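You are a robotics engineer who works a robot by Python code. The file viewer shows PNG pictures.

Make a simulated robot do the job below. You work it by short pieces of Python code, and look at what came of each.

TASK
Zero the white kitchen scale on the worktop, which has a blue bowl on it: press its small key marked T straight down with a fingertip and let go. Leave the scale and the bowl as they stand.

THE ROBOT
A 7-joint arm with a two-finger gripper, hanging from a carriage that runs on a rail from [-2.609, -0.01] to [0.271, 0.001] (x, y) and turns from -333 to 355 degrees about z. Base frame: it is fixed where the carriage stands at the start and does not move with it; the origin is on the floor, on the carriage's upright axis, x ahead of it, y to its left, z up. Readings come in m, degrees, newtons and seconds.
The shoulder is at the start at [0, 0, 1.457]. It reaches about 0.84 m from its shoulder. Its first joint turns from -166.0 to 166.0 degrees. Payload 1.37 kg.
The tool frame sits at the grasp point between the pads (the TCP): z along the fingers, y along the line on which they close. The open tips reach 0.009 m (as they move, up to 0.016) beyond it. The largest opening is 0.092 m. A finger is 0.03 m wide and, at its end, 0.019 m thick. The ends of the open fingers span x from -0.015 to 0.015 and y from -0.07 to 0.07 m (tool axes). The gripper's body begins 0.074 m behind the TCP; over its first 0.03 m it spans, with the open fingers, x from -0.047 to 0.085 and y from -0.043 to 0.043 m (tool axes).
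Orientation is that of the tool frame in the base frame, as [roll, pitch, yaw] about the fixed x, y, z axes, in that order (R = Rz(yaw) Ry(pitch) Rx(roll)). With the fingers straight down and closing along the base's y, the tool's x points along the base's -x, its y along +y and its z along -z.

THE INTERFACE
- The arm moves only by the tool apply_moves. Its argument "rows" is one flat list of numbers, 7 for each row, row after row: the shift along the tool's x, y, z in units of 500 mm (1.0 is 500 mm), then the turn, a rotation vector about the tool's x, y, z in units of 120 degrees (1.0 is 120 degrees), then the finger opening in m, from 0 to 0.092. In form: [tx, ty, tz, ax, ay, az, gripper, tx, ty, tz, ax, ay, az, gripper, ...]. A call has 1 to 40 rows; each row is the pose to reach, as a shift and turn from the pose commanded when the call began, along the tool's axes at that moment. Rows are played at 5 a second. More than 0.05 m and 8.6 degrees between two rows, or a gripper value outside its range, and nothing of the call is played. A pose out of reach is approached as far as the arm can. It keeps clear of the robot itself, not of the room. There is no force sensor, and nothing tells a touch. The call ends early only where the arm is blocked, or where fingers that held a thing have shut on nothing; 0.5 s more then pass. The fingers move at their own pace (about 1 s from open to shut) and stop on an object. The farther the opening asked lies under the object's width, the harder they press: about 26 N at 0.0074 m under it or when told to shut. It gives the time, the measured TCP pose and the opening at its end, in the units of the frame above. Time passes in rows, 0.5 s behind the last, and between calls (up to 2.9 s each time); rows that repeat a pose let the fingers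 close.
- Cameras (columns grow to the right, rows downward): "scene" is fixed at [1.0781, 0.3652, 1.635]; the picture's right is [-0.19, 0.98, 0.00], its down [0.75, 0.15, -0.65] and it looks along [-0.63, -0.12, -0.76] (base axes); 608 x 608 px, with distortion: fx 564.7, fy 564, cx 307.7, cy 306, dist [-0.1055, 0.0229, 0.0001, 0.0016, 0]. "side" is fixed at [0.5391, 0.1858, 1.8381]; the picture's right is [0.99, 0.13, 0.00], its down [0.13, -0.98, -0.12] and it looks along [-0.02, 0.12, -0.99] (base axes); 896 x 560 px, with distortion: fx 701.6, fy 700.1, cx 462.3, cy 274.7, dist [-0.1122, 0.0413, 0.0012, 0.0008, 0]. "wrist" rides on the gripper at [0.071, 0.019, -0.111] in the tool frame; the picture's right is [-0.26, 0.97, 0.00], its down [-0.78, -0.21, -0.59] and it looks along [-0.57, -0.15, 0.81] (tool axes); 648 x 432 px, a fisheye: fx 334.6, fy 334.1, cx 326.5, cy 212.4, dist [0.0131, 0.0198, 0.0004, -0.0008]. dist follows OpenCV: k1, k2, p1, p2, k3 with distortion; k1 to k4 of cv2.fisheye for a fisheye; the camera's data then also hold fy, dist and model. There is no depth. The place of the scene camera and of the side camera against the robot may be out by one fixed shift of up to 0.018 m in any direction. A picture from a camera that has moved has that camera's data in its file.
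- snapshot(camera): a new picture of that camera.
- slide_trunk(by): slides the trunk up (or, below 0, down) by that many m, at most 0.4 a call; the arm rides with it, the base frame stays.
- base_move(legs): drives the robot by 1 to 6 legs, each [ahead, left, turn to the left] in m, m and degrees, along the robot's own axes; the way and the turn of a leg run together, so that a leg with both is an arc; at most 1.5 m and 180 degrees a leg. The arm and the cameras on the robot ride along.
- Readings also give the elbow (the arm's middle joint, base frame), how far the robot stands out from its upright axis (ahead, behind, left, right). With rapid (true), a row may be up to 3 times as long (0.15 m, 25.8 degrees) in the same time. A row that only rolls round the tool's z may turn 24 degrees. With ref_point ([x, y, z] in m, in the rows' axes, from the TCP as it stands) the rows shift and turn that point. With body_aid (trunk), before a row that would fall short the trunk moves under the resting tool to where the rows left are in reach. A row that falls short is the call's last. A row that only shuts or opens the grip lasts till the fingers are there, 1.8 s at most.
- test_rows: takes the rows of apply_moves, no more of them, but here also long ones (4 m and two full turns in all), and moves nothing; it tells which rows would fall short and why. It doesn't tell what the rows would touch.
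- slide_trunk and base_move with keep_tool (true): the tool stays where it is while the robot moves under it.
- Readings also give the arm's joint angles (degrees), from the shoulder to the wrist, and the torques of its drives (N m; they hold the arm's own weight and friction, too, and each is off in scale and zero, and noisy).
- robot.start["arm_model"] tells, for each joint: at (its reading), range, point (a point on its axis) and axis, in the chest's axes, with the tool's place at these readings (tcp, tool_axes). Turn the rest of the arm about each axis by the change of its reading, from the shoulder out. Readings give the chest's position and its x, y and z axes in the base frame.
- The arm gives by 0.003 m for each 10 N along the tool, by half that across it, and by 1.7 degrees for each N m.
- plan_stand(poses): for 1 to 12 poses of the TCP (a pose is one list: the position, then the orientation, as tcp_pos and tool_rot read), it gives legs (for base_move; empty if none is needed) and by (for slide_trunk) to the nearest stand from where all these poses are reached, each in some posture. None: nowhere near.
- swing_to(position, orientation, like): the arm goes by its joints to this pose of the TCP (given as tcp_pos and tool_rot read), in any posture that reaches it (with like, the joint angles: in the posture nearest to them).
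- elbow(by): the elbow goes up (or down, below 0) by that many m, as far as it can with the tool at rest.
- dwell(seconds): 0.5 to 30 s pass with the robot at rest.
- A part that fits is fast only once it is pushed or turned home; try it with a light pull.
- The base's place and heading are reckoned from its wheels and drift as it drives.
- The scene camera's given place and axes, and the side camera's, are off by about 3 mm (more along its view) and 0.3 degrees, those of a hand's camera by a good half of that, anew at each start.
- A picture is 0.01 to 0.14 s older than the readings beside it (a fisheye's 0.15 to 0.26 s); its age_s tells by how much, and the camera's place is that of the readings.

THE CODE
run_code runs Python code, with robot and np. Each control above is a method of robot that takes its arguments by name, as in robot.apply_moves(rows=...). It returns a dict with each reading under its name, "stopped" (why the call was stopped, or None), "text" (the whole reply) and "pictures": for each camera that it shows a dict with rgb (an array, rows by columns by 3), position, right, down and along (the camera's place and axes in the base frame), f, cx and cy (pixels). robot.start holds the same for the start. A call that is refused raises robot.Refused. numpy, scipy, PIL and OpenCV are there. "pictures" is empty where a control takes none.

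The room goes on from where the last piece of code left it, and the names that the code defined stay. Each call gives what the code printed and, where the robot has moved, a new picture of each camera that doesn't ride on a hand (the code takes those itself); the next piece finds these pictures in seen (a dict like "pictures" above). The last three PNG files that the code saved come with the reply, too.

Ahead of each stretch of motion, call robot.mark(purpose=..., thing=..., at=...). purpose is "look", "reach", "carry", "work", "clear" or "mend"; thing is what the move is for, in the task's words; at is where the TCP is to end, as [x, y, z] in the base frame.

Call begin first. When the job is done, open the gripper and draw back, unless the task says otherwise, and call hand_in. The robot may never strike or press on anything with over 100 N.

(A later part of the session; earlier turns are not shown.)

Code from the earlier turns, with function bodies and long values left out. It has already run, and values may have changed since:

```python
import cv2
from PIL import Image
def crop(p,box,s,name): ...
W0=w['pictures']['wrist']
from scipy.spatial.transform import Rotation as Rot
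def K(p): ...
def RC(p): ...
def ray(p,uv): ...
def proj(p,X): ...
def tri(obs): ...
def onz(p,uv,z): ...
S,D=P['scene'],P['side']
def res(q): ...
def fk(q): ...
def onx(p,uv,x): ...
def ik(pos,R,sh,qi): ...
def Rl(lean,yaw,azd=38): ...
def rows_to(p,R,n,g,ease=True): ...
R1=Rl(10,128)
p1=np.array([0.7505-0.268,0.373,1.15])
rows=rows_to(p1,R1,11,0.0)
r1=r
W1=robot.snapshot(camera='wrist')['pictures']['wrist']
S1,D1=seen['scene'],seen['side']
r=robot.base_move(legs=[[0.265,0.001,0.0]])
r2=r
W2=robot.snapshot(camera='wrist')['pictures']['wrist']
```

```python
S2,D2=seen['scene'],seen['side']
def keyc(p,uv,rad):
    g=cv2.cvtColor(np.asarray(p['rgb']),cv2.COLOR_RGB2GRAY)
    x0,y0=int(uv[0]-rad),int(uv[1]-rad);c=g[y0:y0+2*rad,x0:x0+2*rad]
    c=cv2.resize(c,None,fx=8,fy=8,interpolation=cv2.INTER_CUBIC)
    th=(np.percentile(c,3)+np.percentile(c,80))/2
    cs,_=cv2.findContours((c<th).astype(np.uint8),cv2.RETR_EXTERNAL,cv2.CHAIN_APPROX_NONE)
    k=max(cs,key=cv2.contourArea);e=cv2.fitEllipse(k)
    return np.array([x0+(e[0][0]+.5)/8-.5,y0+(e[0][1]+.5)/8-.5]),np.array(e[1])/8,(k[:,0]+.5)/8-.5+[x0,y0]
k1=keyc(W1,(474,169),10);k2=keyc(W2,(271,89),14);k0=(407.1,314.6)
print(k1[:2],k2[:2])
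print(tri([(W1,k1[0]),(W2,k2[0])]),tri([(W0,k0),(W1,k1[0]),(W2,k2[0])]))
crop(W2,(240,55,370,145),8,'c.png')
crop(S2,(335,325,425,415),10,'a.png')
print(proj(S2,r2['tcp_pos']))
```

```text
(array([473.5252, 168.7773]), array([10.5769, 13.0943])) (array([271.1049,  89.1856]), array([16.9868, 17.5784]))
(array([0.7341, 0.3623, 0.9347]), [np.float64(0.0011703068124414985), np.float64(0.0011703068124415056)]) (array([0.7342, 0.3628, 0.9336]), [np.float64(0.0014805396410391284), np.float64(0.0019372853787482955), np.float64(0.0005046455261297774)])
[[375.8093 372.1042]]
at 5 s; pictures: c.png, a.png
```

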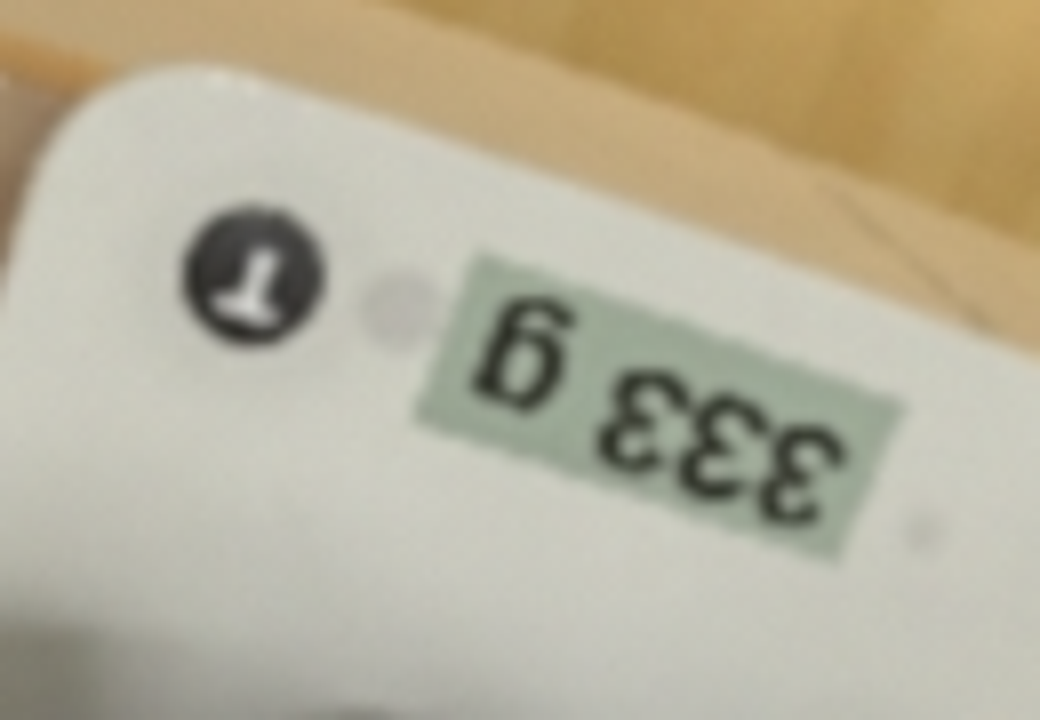

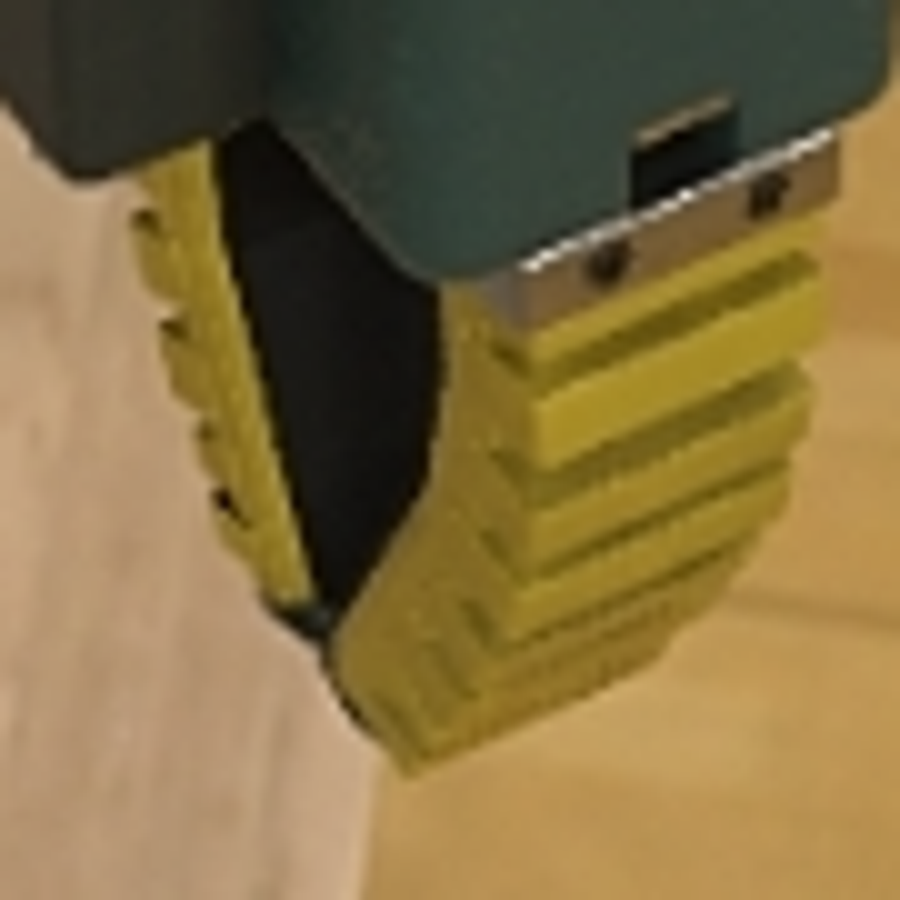

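```python
r=robot.slide_trunk(by=-0.14);print(r['text']);r3=r
W3=robot.snapshot(camera='wrist')['pictures']['wrist'];Image.fromarray(W3['rgb']).save('c.png')
print({a:b for a,b in W3.items() if a!='rgb'})
print(proj(W3,[0.7341,0.3623,0.9347]))
```

```text
time: 7.1
tcp_pos: [0.7494, 0.3726, 1.0114]
tool_rot: [169.9, -0.1, 128.0]
finger_gap: 0.0002
joint angles: [-43.8, 48.1, 37.4, 9.9, -1.0, -85.5, 95.7]
joint torques: [0.71, 20.7, 14.17, 7.55, -1.04, 0.42, -0.16]
elbow: [0.4658, 0.1905, 1.2332]
trunk travel left (down, up): [-0.356, 0.304]
robot x, y, heading: [0.2648, 0.0007, -0.2]
stands out: [0.518, 0.094, 0.453, 0.094]
chest position: [0.2663, 0.0008, 1.3179]
chest axes: [[1.0, -0.0016, 0.0], [0.0016, 1.0, 0.0], [0.0, 0.0, 1.0]]
{'position': array([0.7069, 0.4276, 1.1264]), 'right': array([0.9101, 0.3782, 0.1696]), 'down': array([ 0.2342, -0.8066,  0.5426]), 'along': array([ 0.342 , -0.4541, -0.8226]), 'f': 334.6, 'cx': 326.5, 'cy': 212.4, 'fy': 334.1, 'dist': array([ 0.0131,  0.0198,  0.0004, -0.0008]), 'model': 'fisheye', 'age_s': 0.195}
[[272.6281 137.8396]]
at 7 s; pictures: scene, side, c.png
```

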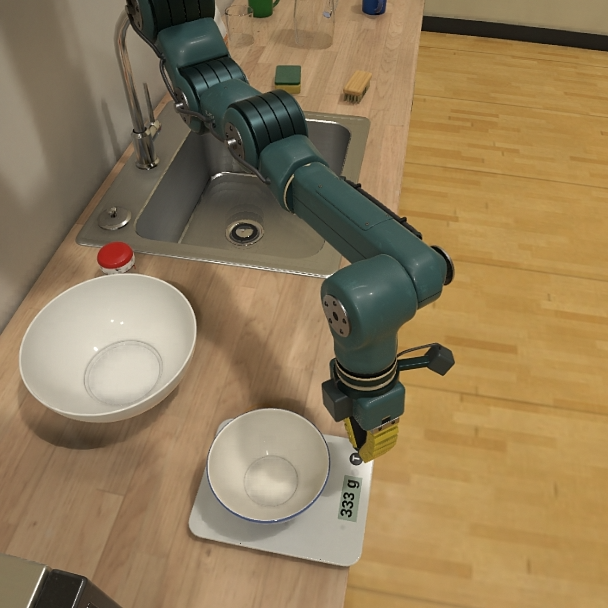

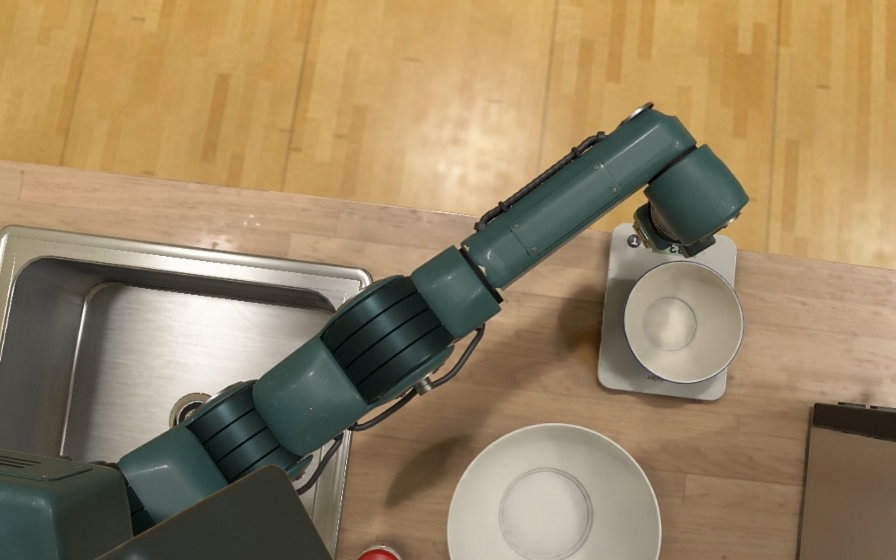

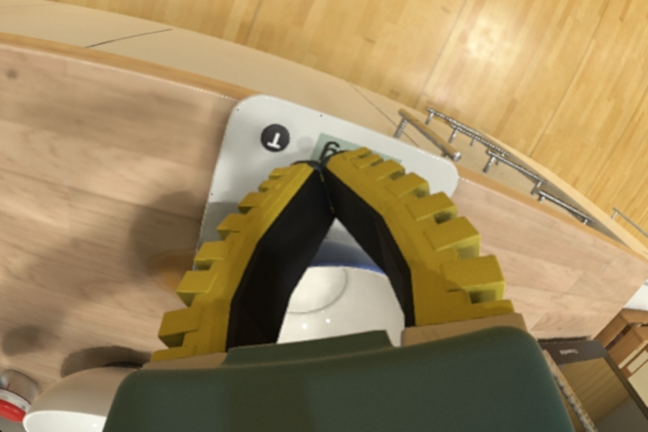

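```python
S3,D3=seen['scene'],seen['side']
k3=keyc(W3,(275,137),19);print(k3[:2])
print(tri([(W1,k1[0]),(W2,k2[0]),(W3,k3[0])]),tri([(W2,k2[0]),(W3,k3[0])]),tri([(W1,k1[0]),(W3,k3[0])]))
for W,k in((W1,k1),(W2,k2),(W3,k3)):
    pts=np.array([onz(W,u,0.934) for u in k[2][::4]])
    e=cv2.fitEllipse((pts[:,:2]*1000).astype(np.float32));print(e)
# camera in tool frame
for W,rr in((W0,robot.start),(W1,r1),(W2,r2),(W3,r3)):
    Rt=Rot.from_euler('xyz',rr['tool_rot'],degrees=True).as_matrix()
    print(Rt.T@(W['position']-rr['tcp_pos']),(Rt.T@RC(W)).T.ravel())
Rt=Rot.from_euler('xyz',r2['tool_rot'],degrees=True).as_matrix();M=Rt.T@RC(W2)
WT=dict(W2);WT.update(position=np.array([0.071,0.019,-0.111]),right=M[:,0],down=M[:,1],along=M[:,2])
for nm,(u,v) in dict(meet=(425,270),Lblackout=(215,242),Lblackmid=(270,215),Lblackin=(385,210),Lyel=(95,272),Lyel2=(62,325),Lyelin=(330,235),Rblackout=(610,140),Ryel=(735,120),Ryel2=(782,158),Ryelin=(495,190)).items():
    print(nm,[onx(WT,(260+u/7-.5,130+v/7-.5),x) for x in(0.015,0.012)])
print('far meet',onx(WT,(260+530/7-.5,130+605/7-.5),-0.015))
crop(W3,(240,105,370,205),8,'c.png')
crop(S3,(325,400,415,490),10,'a.png')
crop(D3,(605,195,705,275),10,'b.png')
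```

```text
(array([274.532 , 137.7176]), array([27.8056, 29.1713]))
(array([0.7347, 0.3623, 0.934 ]), [np.float64(0.0012688406159649104), np.float64(0.0012075649502562998), np.float64(0.0005970952578811568)]) (array([0.7338, 0.3651, 0.9422]), [np.float64(0.0003457443969181722), np.float64(0.00034574439691822717)]) (array([0.7356, 0.3614, 0.9329]), [np.float64(0.0006577004266800806), np.float64(0.0006577004266801037)])
((735.0225830078125, 360.9674072265625), (17.23354148864746, 18.739837646484375), 79.83207702636719)
((734.1661376953125, 363.3358459472656), (17.31028175354004, 17.4668025970459), 41.55335998535156)
((735.3385620117188, 362.3583679199219), (17.658931732177734, 18.141799926757812), 39.9808235168457)
[ 0.0712  0.019  -0.1132] [-0.2612  0.9653 -0.0016 -0.779  -0.2118 -0.5902 -0.5701 -0.1529  0.8072]
[ 0.0697  0.0178 -0.111 ] [-0.2634  0.9647 -0.0001 -0.7791 -0.2128 -0.5896 -0.5688 -0.1553  0.8077]
[ 0.0718  0.0196 -0.1123] [-0.2626  0.9649 -0.0023 -0.7779 -0.2132 -0.5911 -0.5709 -0.1534  0.8066]
[ 0.0697  0.0205 -0.113 ] [-0.2619  0.9651 -0.0008 -0.7789 -0.2119 -0.5903 -0.5699 -0.154   0.8072]
meet [array([ 0.015 ,  0.0016, -0.0037]), array([0.012 , 0.0007, 0.0021])]
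Lblackout [array([ 0.015 , -0.0108,  0.0058]), array([ 0.012 , -0.0124,  0.012 ])]
Lblackmid [array([ 0.015 , -0.0077,  0.0074]), array([ 0.012 , -0.0091,  0.0138])]
Lblackin [array([ 0.015 , -0.0008,  0.0044]), array([ 0.012 , -0.0018,  0.0106])]
Lyel [array([ 0.015 , -0.0181,  0.0059]), array([ 0.012 , -0.0201,  0.0122])]
Lyel2 [array([ 0.015 , -0.0193,  0.0004]), array([ 0.012 , -0.0213,  0.0064])]
Lyelin [array([ 0.015 , -0.0039,  0.003 ]), array([ 0.012 , -0.0051,  0.0091])]
Rblackout [array([0.015 , 0.0121, 0.0064]), array([0.012 , 0.0117, 0.0126])]
Ryel [array([0.015 , 0.0191, 0.0052]), array([0.012 , 0.0191, 0.0114])]
Ryel2 [array([ 0.015 ,  0.021 , -0.0005]), array([0.012 , 0.0211, 0.0054])]
Ryelin [array([0.015 , 0.0055, 0.0036]), array([0.012 , 0.0048, 0.0097])]
far meet [-0.015  -0.0002  0.0065]
at 7 s; pictures: c.png, a.png, b.png
```

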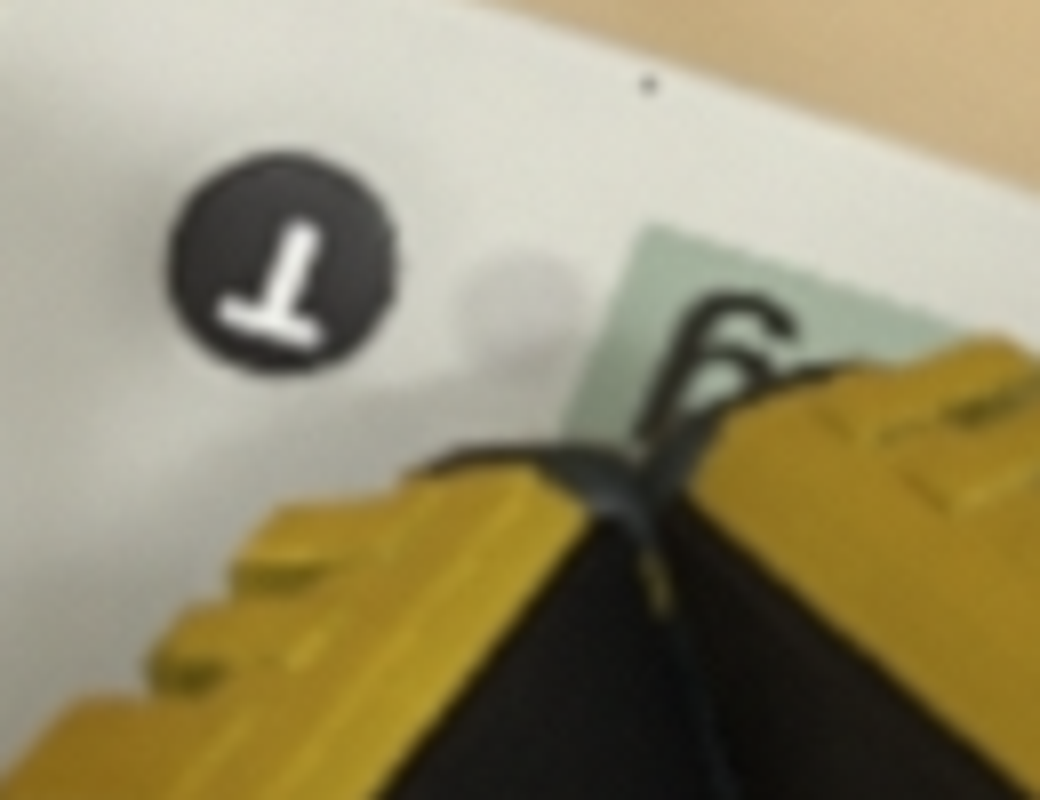

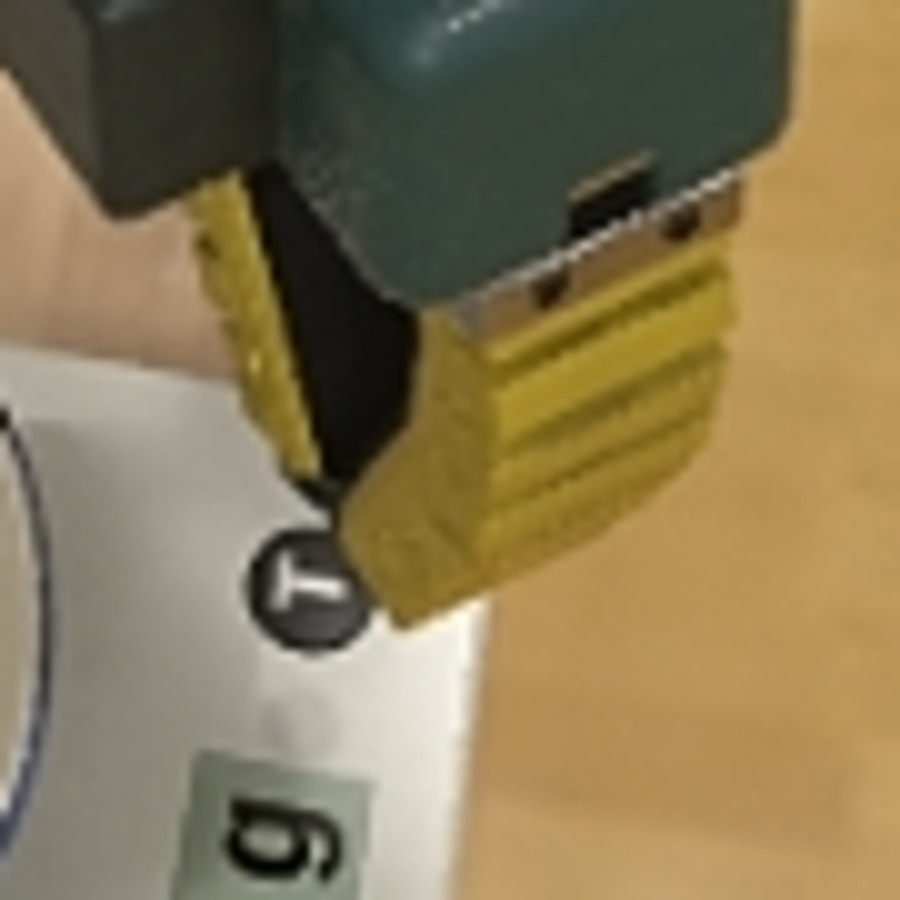

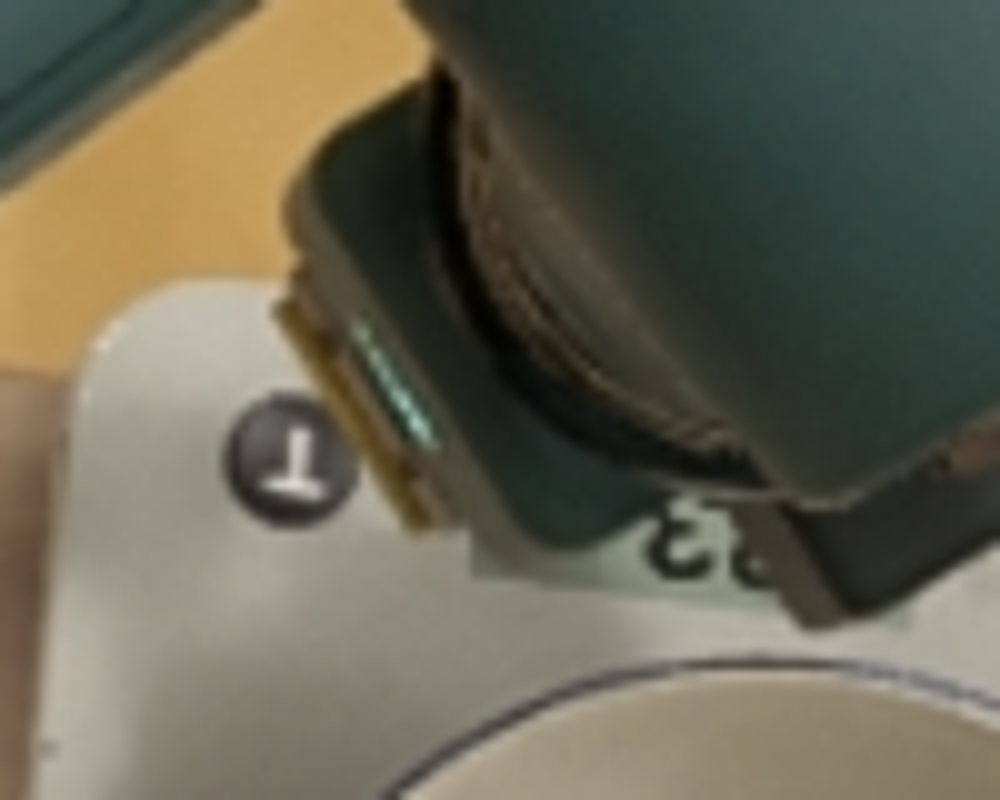

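```python
def px(o,uv,s): return (o[0]+uv[0]/s-.5,o[1]+uv[1]/s-.5)
# T junction and foot, fixed cams
for nm,a,b,c in(('junction',(283,580),(293,487),(272,322)),('foot',(343,588),(301,430),(305,222))):
    print(nm,tri([(S3,px((325,400),a,10)),(D3,px((605,195),b,10))]),onz(W3,px((240,105),c,8),0.934))
kS=keyc(S,(356,458),12);kD=keyc(D,(634,241),11)
Xf=tri([(S,kS[0]),(D,kD[0])])[0];print('outline',Xf)
KEY=np.array([0.7352,0.3624,0.934])
o,d=ray(S,kS[0]);off=KEY-(o+d*np.dot(Xf-o,d));print('scene off',off)
obs=[]
for Sx,rr,uv in((S1,r1,px((360,150),(390,760),10)),(S2,r2,px((335,325),(410,778),10)),(S3,r3,px((325,400),(403,631),10))):
    Rt=Rot.from_euler('xyz',rr['tool_rot'],degrees=True).as_matrix();M=Rt.T@RC(Sx)
    c=dict(Sx);c.update(position=Rt.T@(Sx['position']+off-rr['tcp_pos']),right=M[:,0],down=M[:,1],along=M[:,2]);obs.append((c,uv))
    o,d=ray(c,uv);print(o+d*(0.0195-o[1])/d[1],d)
print(tri(obs))
# height from known sizes in W2/W3
for z in(0.928,0.932,0.936):
    a=[onz(W2,px((240,55),u,8),z) for u in((412,420),(480,250),(908,402),(838,563))]
    kk=onz(W2,k2[0],z)
    print(z,np.linalg.norm(a[1]-a[2]),np.linalg.norm(a[0]-a[3]),np.linalg.norm((a[2]+a[3])/2-kk),np.linalg.norm(onz(W3,px((240,105),(648,222),8),z)-onz(W3,k3[0],z)))
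print(np.linalg.norm(np.array([0.8278,0.3672])-Xf[:2]),np.linalg.norm(np.array([0.7681,0.3787])-Xf[:2]))
```

```text
junction (array([0.7433, 0.3628, 0.9346]), [np.float64(0.0018822161125286458), np.float64(0.001882216112528746)]) [0.7362 0.3579 0.934 ]
foot (array([0.7434, 0.3706, 0.9354]), [np.float64(0.0016431986878455002), np.float64(0.0016431986878454481)]) [0.7359 0.3664 0.934 ]
outline [0.7432 0.3666 0.9326]
scene off [-0.0085 -0.0025  0.0016]
[-0.0172  0.0195  0.0048] [ 0.4742 -0.6924  0.5438]
[-0.014   0.0195  0.006 ] [ 0.3323 -0.5394  0.7737]
[-0.0142  0.0195  0.0058] [ 0.2734 -0.4795  0.8339]
(array([-0.0145,  0.0186,  0.0065]), [np.float64(0.0017222351710589705), np.float64(0.0009754369436416664), np.float64(0.0007497752722239406)])
0.928 0.0604653705337194 0.06096314497466711 0.0864556641327669 0.029085517309993397
0.932 0.05974916833610359 0.060241046722079986 0.08543161125586111 0.02849911575132423
0.936 0.05903296613848778 0.05951894846949276 0.08440755837895544 0.02791271419265496
0.08461393147150337 0.027702957894829808
at 7 s; pictures: none, as the robot has not moved
```

```python
cur_p=np.array([0.7493,0.3728,1.0116]);cur_R=R1
p4=np.array([0.7448,0.3699,0.957])
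robot.mark(purpose='reach',thing='key marked T of the kitchen scale',at=[float(v) for v in p4])
print(robot.test_rows(rows=rows_to(p4-[0,0,0.022],R1,5,0.0))['text'])
r=robot.apply_moves(rows=rows_to(p4,R1,5,0.0));print(r['text']);r4=r;cur_p=p4
W4=robot.snapshot(camera='wrist')['pictures']['wrist']
print(W4['position'],proj(W4,KEY))
crop(W4,(250,120,380,220),8,'c.png')
S4=robot.snapshot(camera='scene')['pictures']['scene'];crop(S4,(305,410,415,530),8,'a.png')
```

```text
every row is in reach
time: 8.5
tcp_pos: [0.7452, 0.3699, 0.9575]
tool_rot: [170.0, -0.1, 128.0]
finger_gap: 0.0002
joint angles: [-43.9, 45.6, 33.1, 10.6, -1.1, -79.4, 96.0]
joint torques: [0.99, 21.07, 14.56, 7.78, -1.03, 0.43, -0.17]
elbow: [0.4642, 0.1883, 1.2126]
joints allow a turn about the tool's z of: [70.0, -260.0]
trunk travel left (down, up): [-0.356, 0.304]
robot x, y, heading: [0.2648, 0.0007, -0.2]
stands out: [0.513, 0.094, 0.45, 0.094]
chest position: [0.2662, 0.0007, 1.3179]
chest axes: [[1.0, -0.0016, 0.0], [0.0016, 1.0, 0.0], [0.0, 0.0, 1.0]]
[0.701  0.4236 1.0711] [[293.649  174.5441]]
at 8 s; pictures: scene, side, c.png, a.png
```

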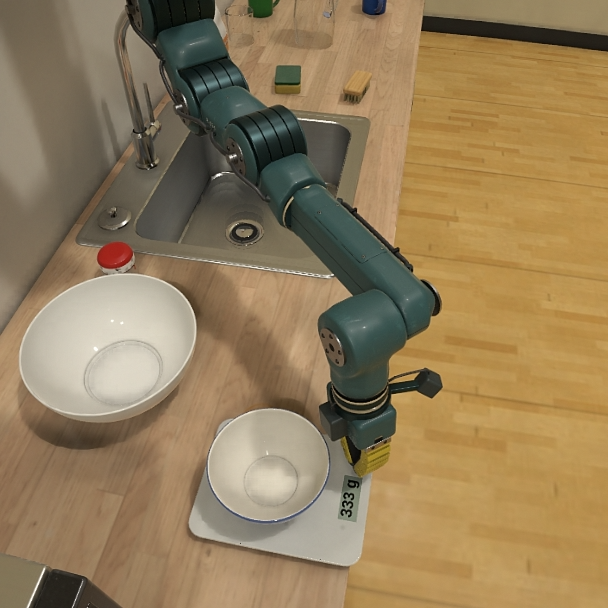

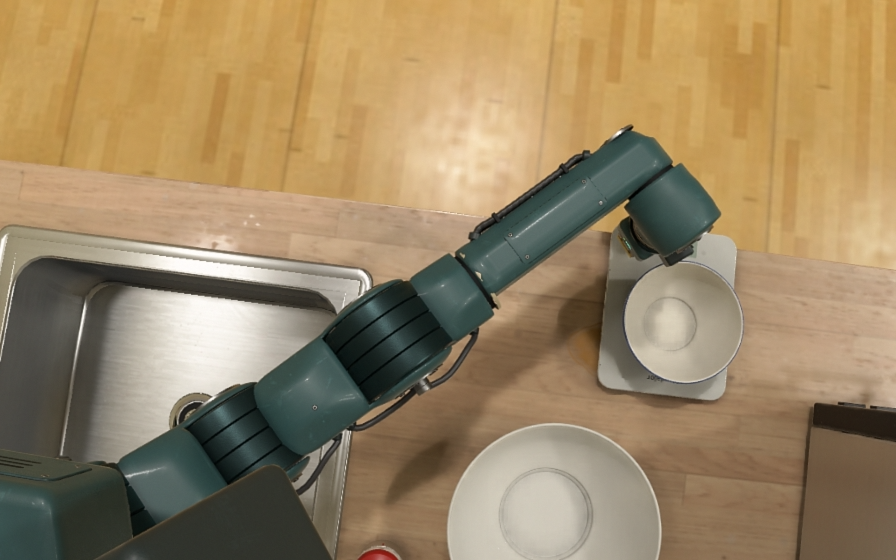

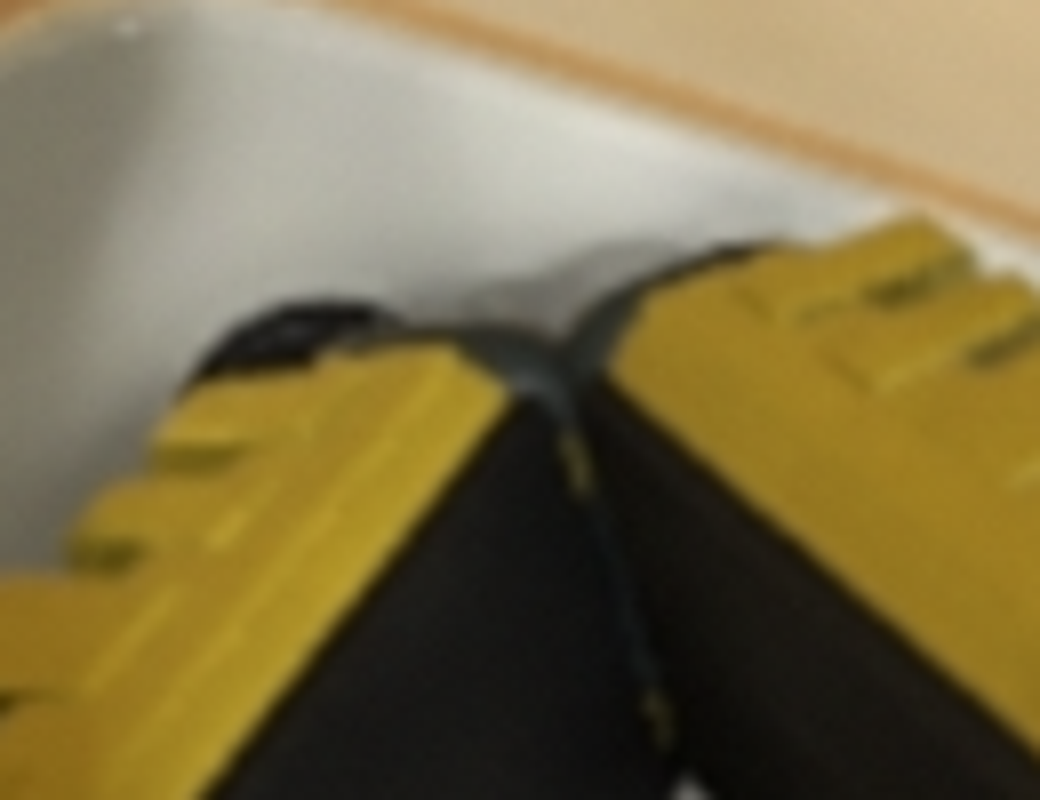

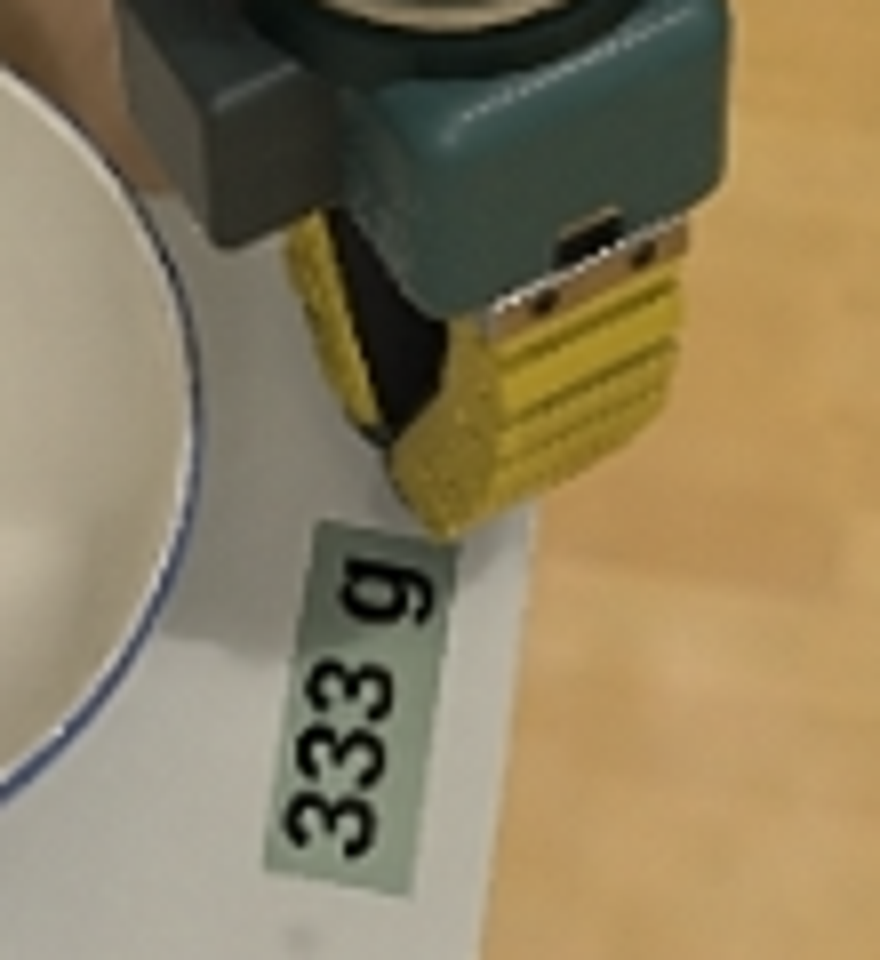

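```python
p5=np.array([0.7448,0.3699,0.942])
robot.mark(purpose='work',thing='key marked T of the kitchen scale',at=[float(v) for v in p5])
r=robot.apply_moves(rows=rows_to(p5,R1,5,0.0));print(r['text']);r5=r;cur_p=p5
print(np.array(r5['joint torques'])-r4['joint torques'])
W5=robot.snapshot(camera='wrist')['pictures']['wrist']
crop(W5,(250,120,380,220),8,'c.png')
S5=robot.snapshot(camera='scene')['pictures']['scene'];crop(S5,(305,410,415,530),8,'a.png')
```

```text
time: 9.7
tcp_pos: [0.7466, 0.3702, 0.9422]
tool_rot: [169.9, -0.1, 128.0]
finger_gap: 0.0002
joint angles: [-43.9, 46.5, 30.3, 10.5, -1.1, -77.3, 96.0]
joint torques: [0.89, 20.53, 13.11, 6.58, -0.88, 0.33, -0.19]
elbow: [0.4633, 0.1864, 1.2099]
joints allow a turn about the tool's z of: [70.0, -260.0]
trunk travel left (down, up): [-0.357, 0.303]
robot x, y, heading: [0.2648, 0.0008, -0.2]
stands out: [0.514, 0.094, 0.45, 0.094]
chest position: [0.2664, 0.0008, 1.318]
chest axes: [[1.0, -0.0016, 0.0001], [0.0016, 1.0, 0.0001], [-0.0001, -0.0001, 1.0]]
[-0.1  -0.54 -1.45 -1.2   0.15 -0.1  -0.02]
at 10 s; pictures: scene, side, c.png, a.png
```

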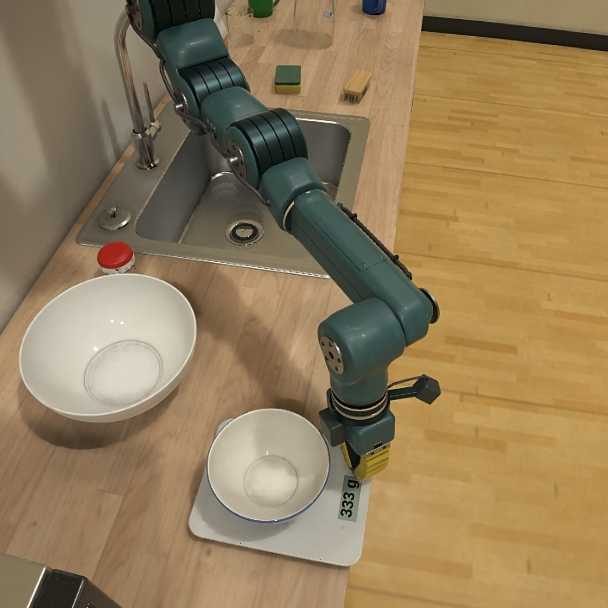

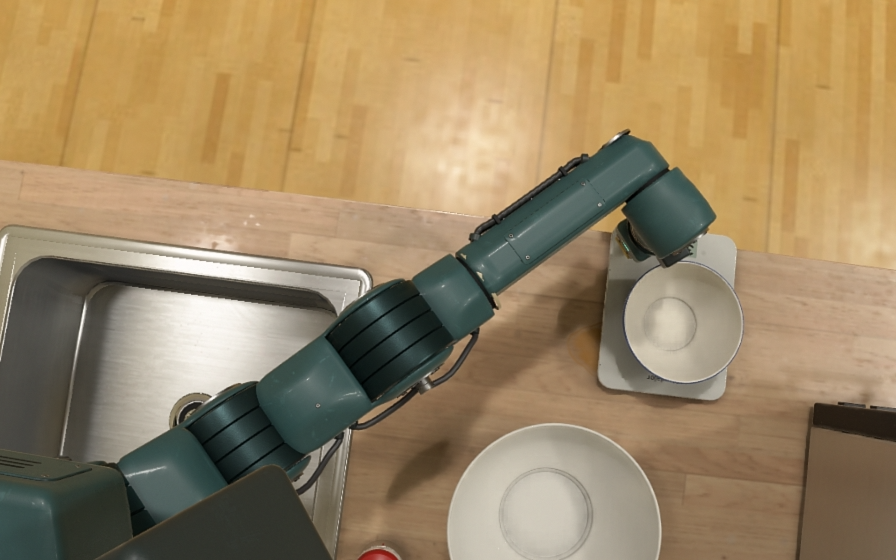

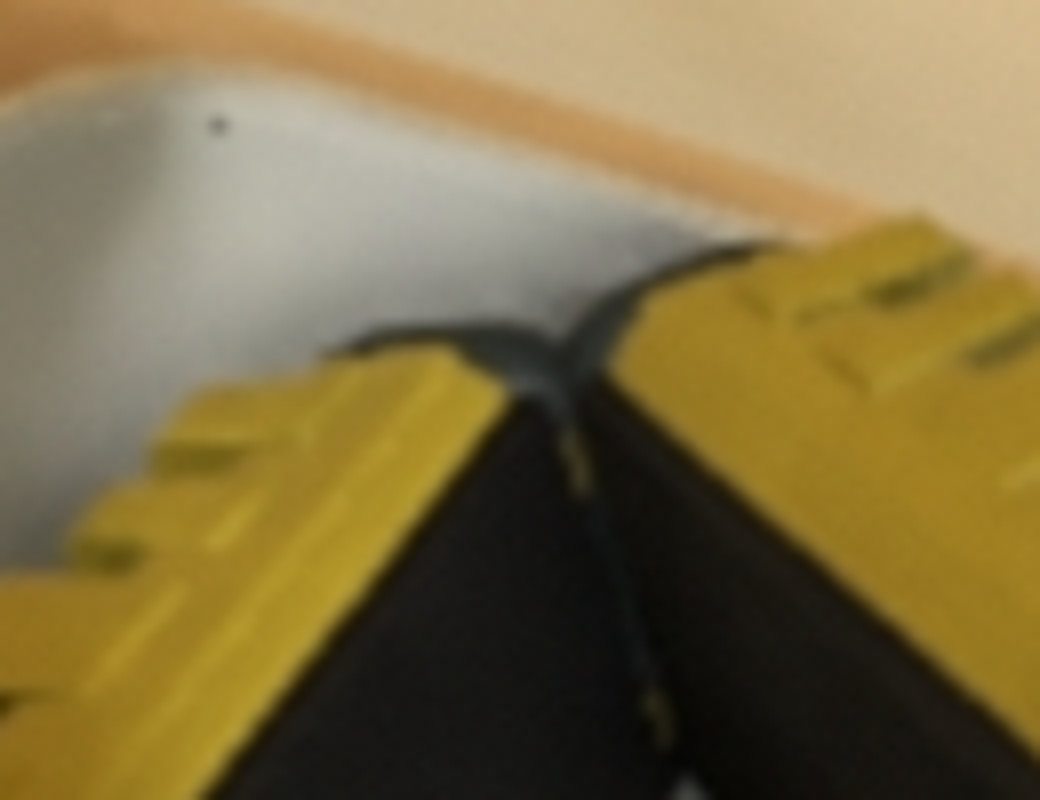

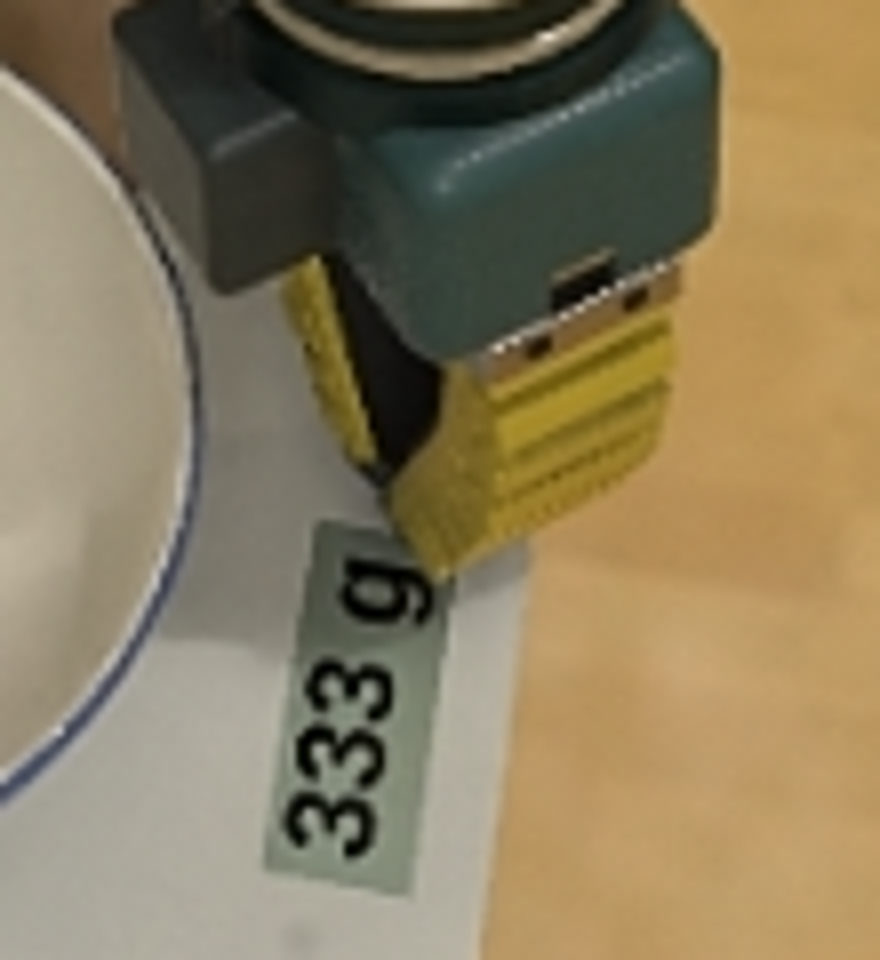

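```python
p6=np.array([0.7448,0.3699,0.9405])
robot.mark(purpose='work',thing='key marked T of the kitchen scale',at=[float(v) for v in p6])
r=robot.apply_moves(rows=rows_to(p6,R1,1,0.0));print(r['text']);r6=r;cur_p=p6
print(np.array(r6['joint torques'])-r4['joint torques'])
W6=robot.snapshot(camera='wrist')['pictures']['wrist']
crop(W6,(250,120,380,220),8,'c.png')
S6=robot.snapshot(camera='scene')['pictures']['scene'];crop(S6,(305,410,415,530),8,'a.png')
```

```text
time: 10.1
tcp_pos: [0.7461, 0.3699, 0.9413]
tool_rot: [170.0, -0.1, 128.0]
finger_gap: 0.0002
joint angles: [-43.9, 47.0, 29.7, 10.4, -1.0, -77.1, 96.0]
joint torques: [0.9, 19.53, 12.46, 5.98, -0.83, 0.61, -0.15]
elbow: [0.4644, 0.1892, 1.2074]
joints allow a turn about the tool's z of: [70.0, -260.0]
trunk travel left (down, up): [-0.357, 0.303]
robot x, y, heading: [0.2647, 0.0007, -0.2]
stands out: [0.514, 0.094, 0.45, 0.094]
chest position: [0.2663, 0.0008, 1.318]
chest axes: [[1.0, -0.0015, 0.0], [0.0015, 1.0, 0.0], [0.0, 0.0, 1.0]]
[-0.09 -1.54 -2.1  -1.8   0.2   0.18  0.02]
at 10 s; pictures: scene, side, c.png, a.png
```

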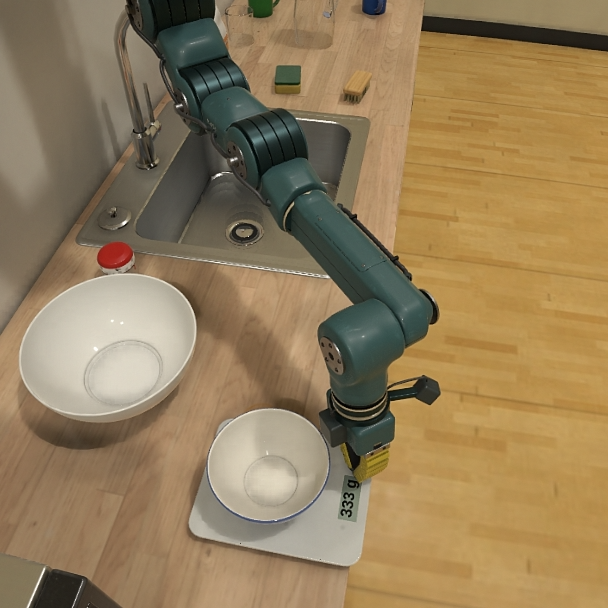

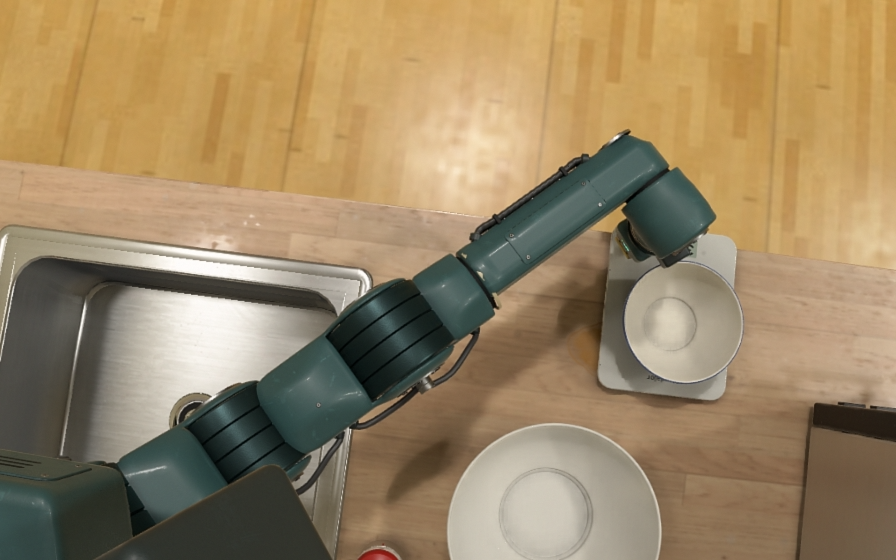

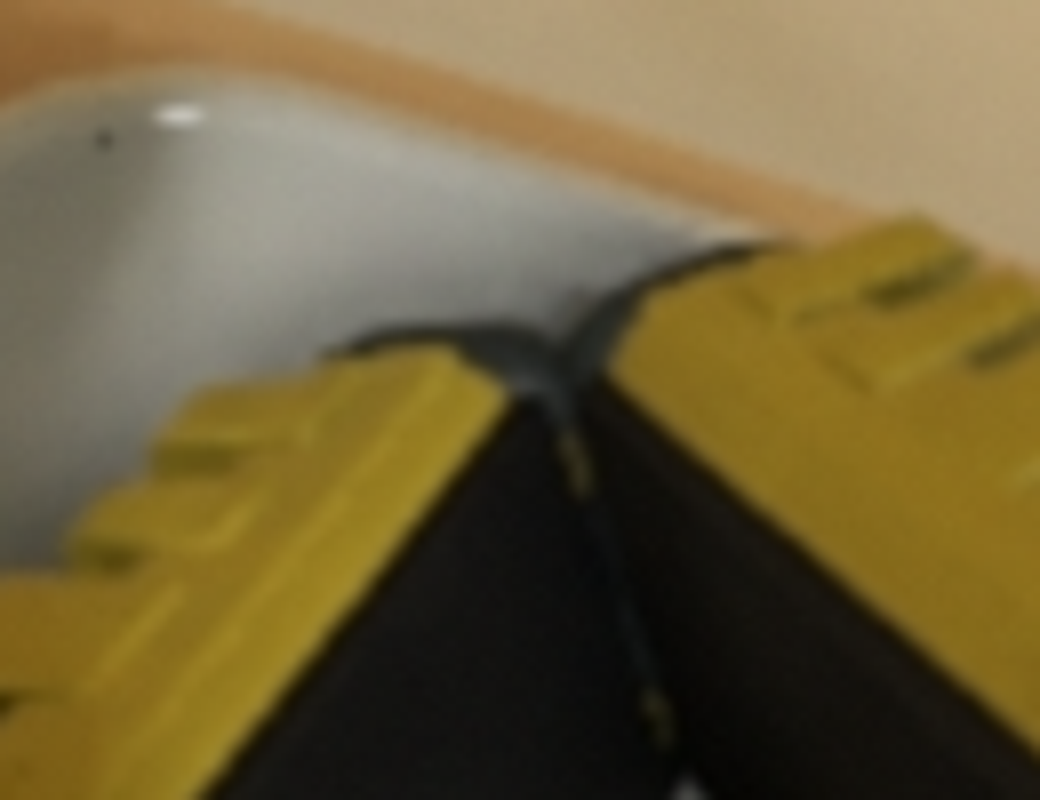

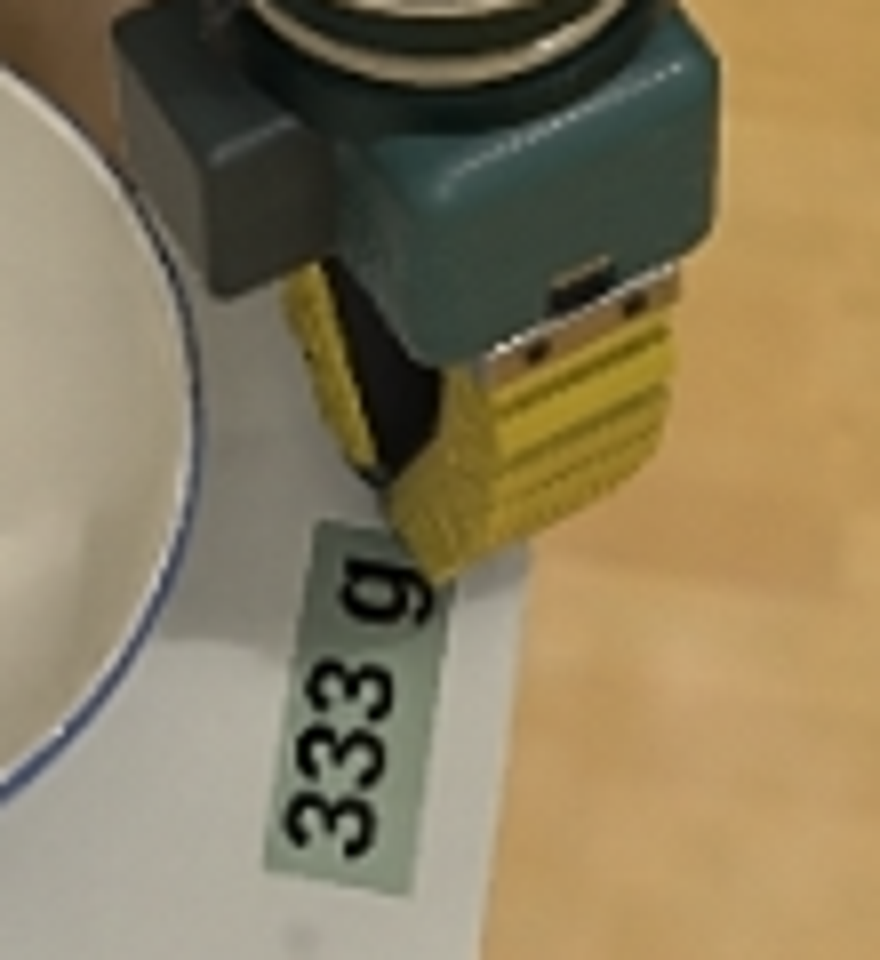

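```python
p7=np.array([0.7448,0.3699,0.9388])
robot.mark(purpose='work',thing='key marked T of the kitchen scale',at=[float(v) for v in p7])
r=robot.apply_moves(rows=rows_to(p7,R1,1,0.0));print(r['text']);r7=r;cur_p=p7
print(np.array(r7['joint torques'])-r4['joint torques'])
W7=robot.snapshot(camera='wrist')['pictures']['wrist']
crop(W7,(250,120,380,220),8,'c.png')
S7=robot.snapshot(camera='scene')['pictures']['scene'];crop(S7,(305,410,415,530),8,'a.png')
```

```text
time: 10.3
tcp_pos: [0.7462, 0.3699, 0.9412]
tool_rot: [169.9, -0.1, 128.0]
finger_gap: 0.0002
joint angles: [-43.9, 46.8, 29.9, 10.4, -1.1, -77.1, 96.0]
joint torques: [0.35, 18.16, 11.8, 6.01, -0.69, 0.52, -0.12]
elbow: [0.4644, 0.1892, 1.2074]
joints allow a turn about the tool's z of: [70.0, -260.0]
trunk travel left (down, up): [-0.357, 0.303]
robot x, y, heading: [0.2647, 0.0007, -0.2]
stands out: [0.514, 0.094, 0.45, 0.094]
chest position: [0.2664, 0.0008, 1.318]
chest axes: [[1.0, -0.0016, 0.0002], [0.0016, 1.0, 0.0001], [-0.0002, -0.0001, 1.0]]
[-0.64 -2.91 -2.76 -1.77  0.34  0.09  0.05]
at 10 s; pictures: scene, side, c.png, a.png
```

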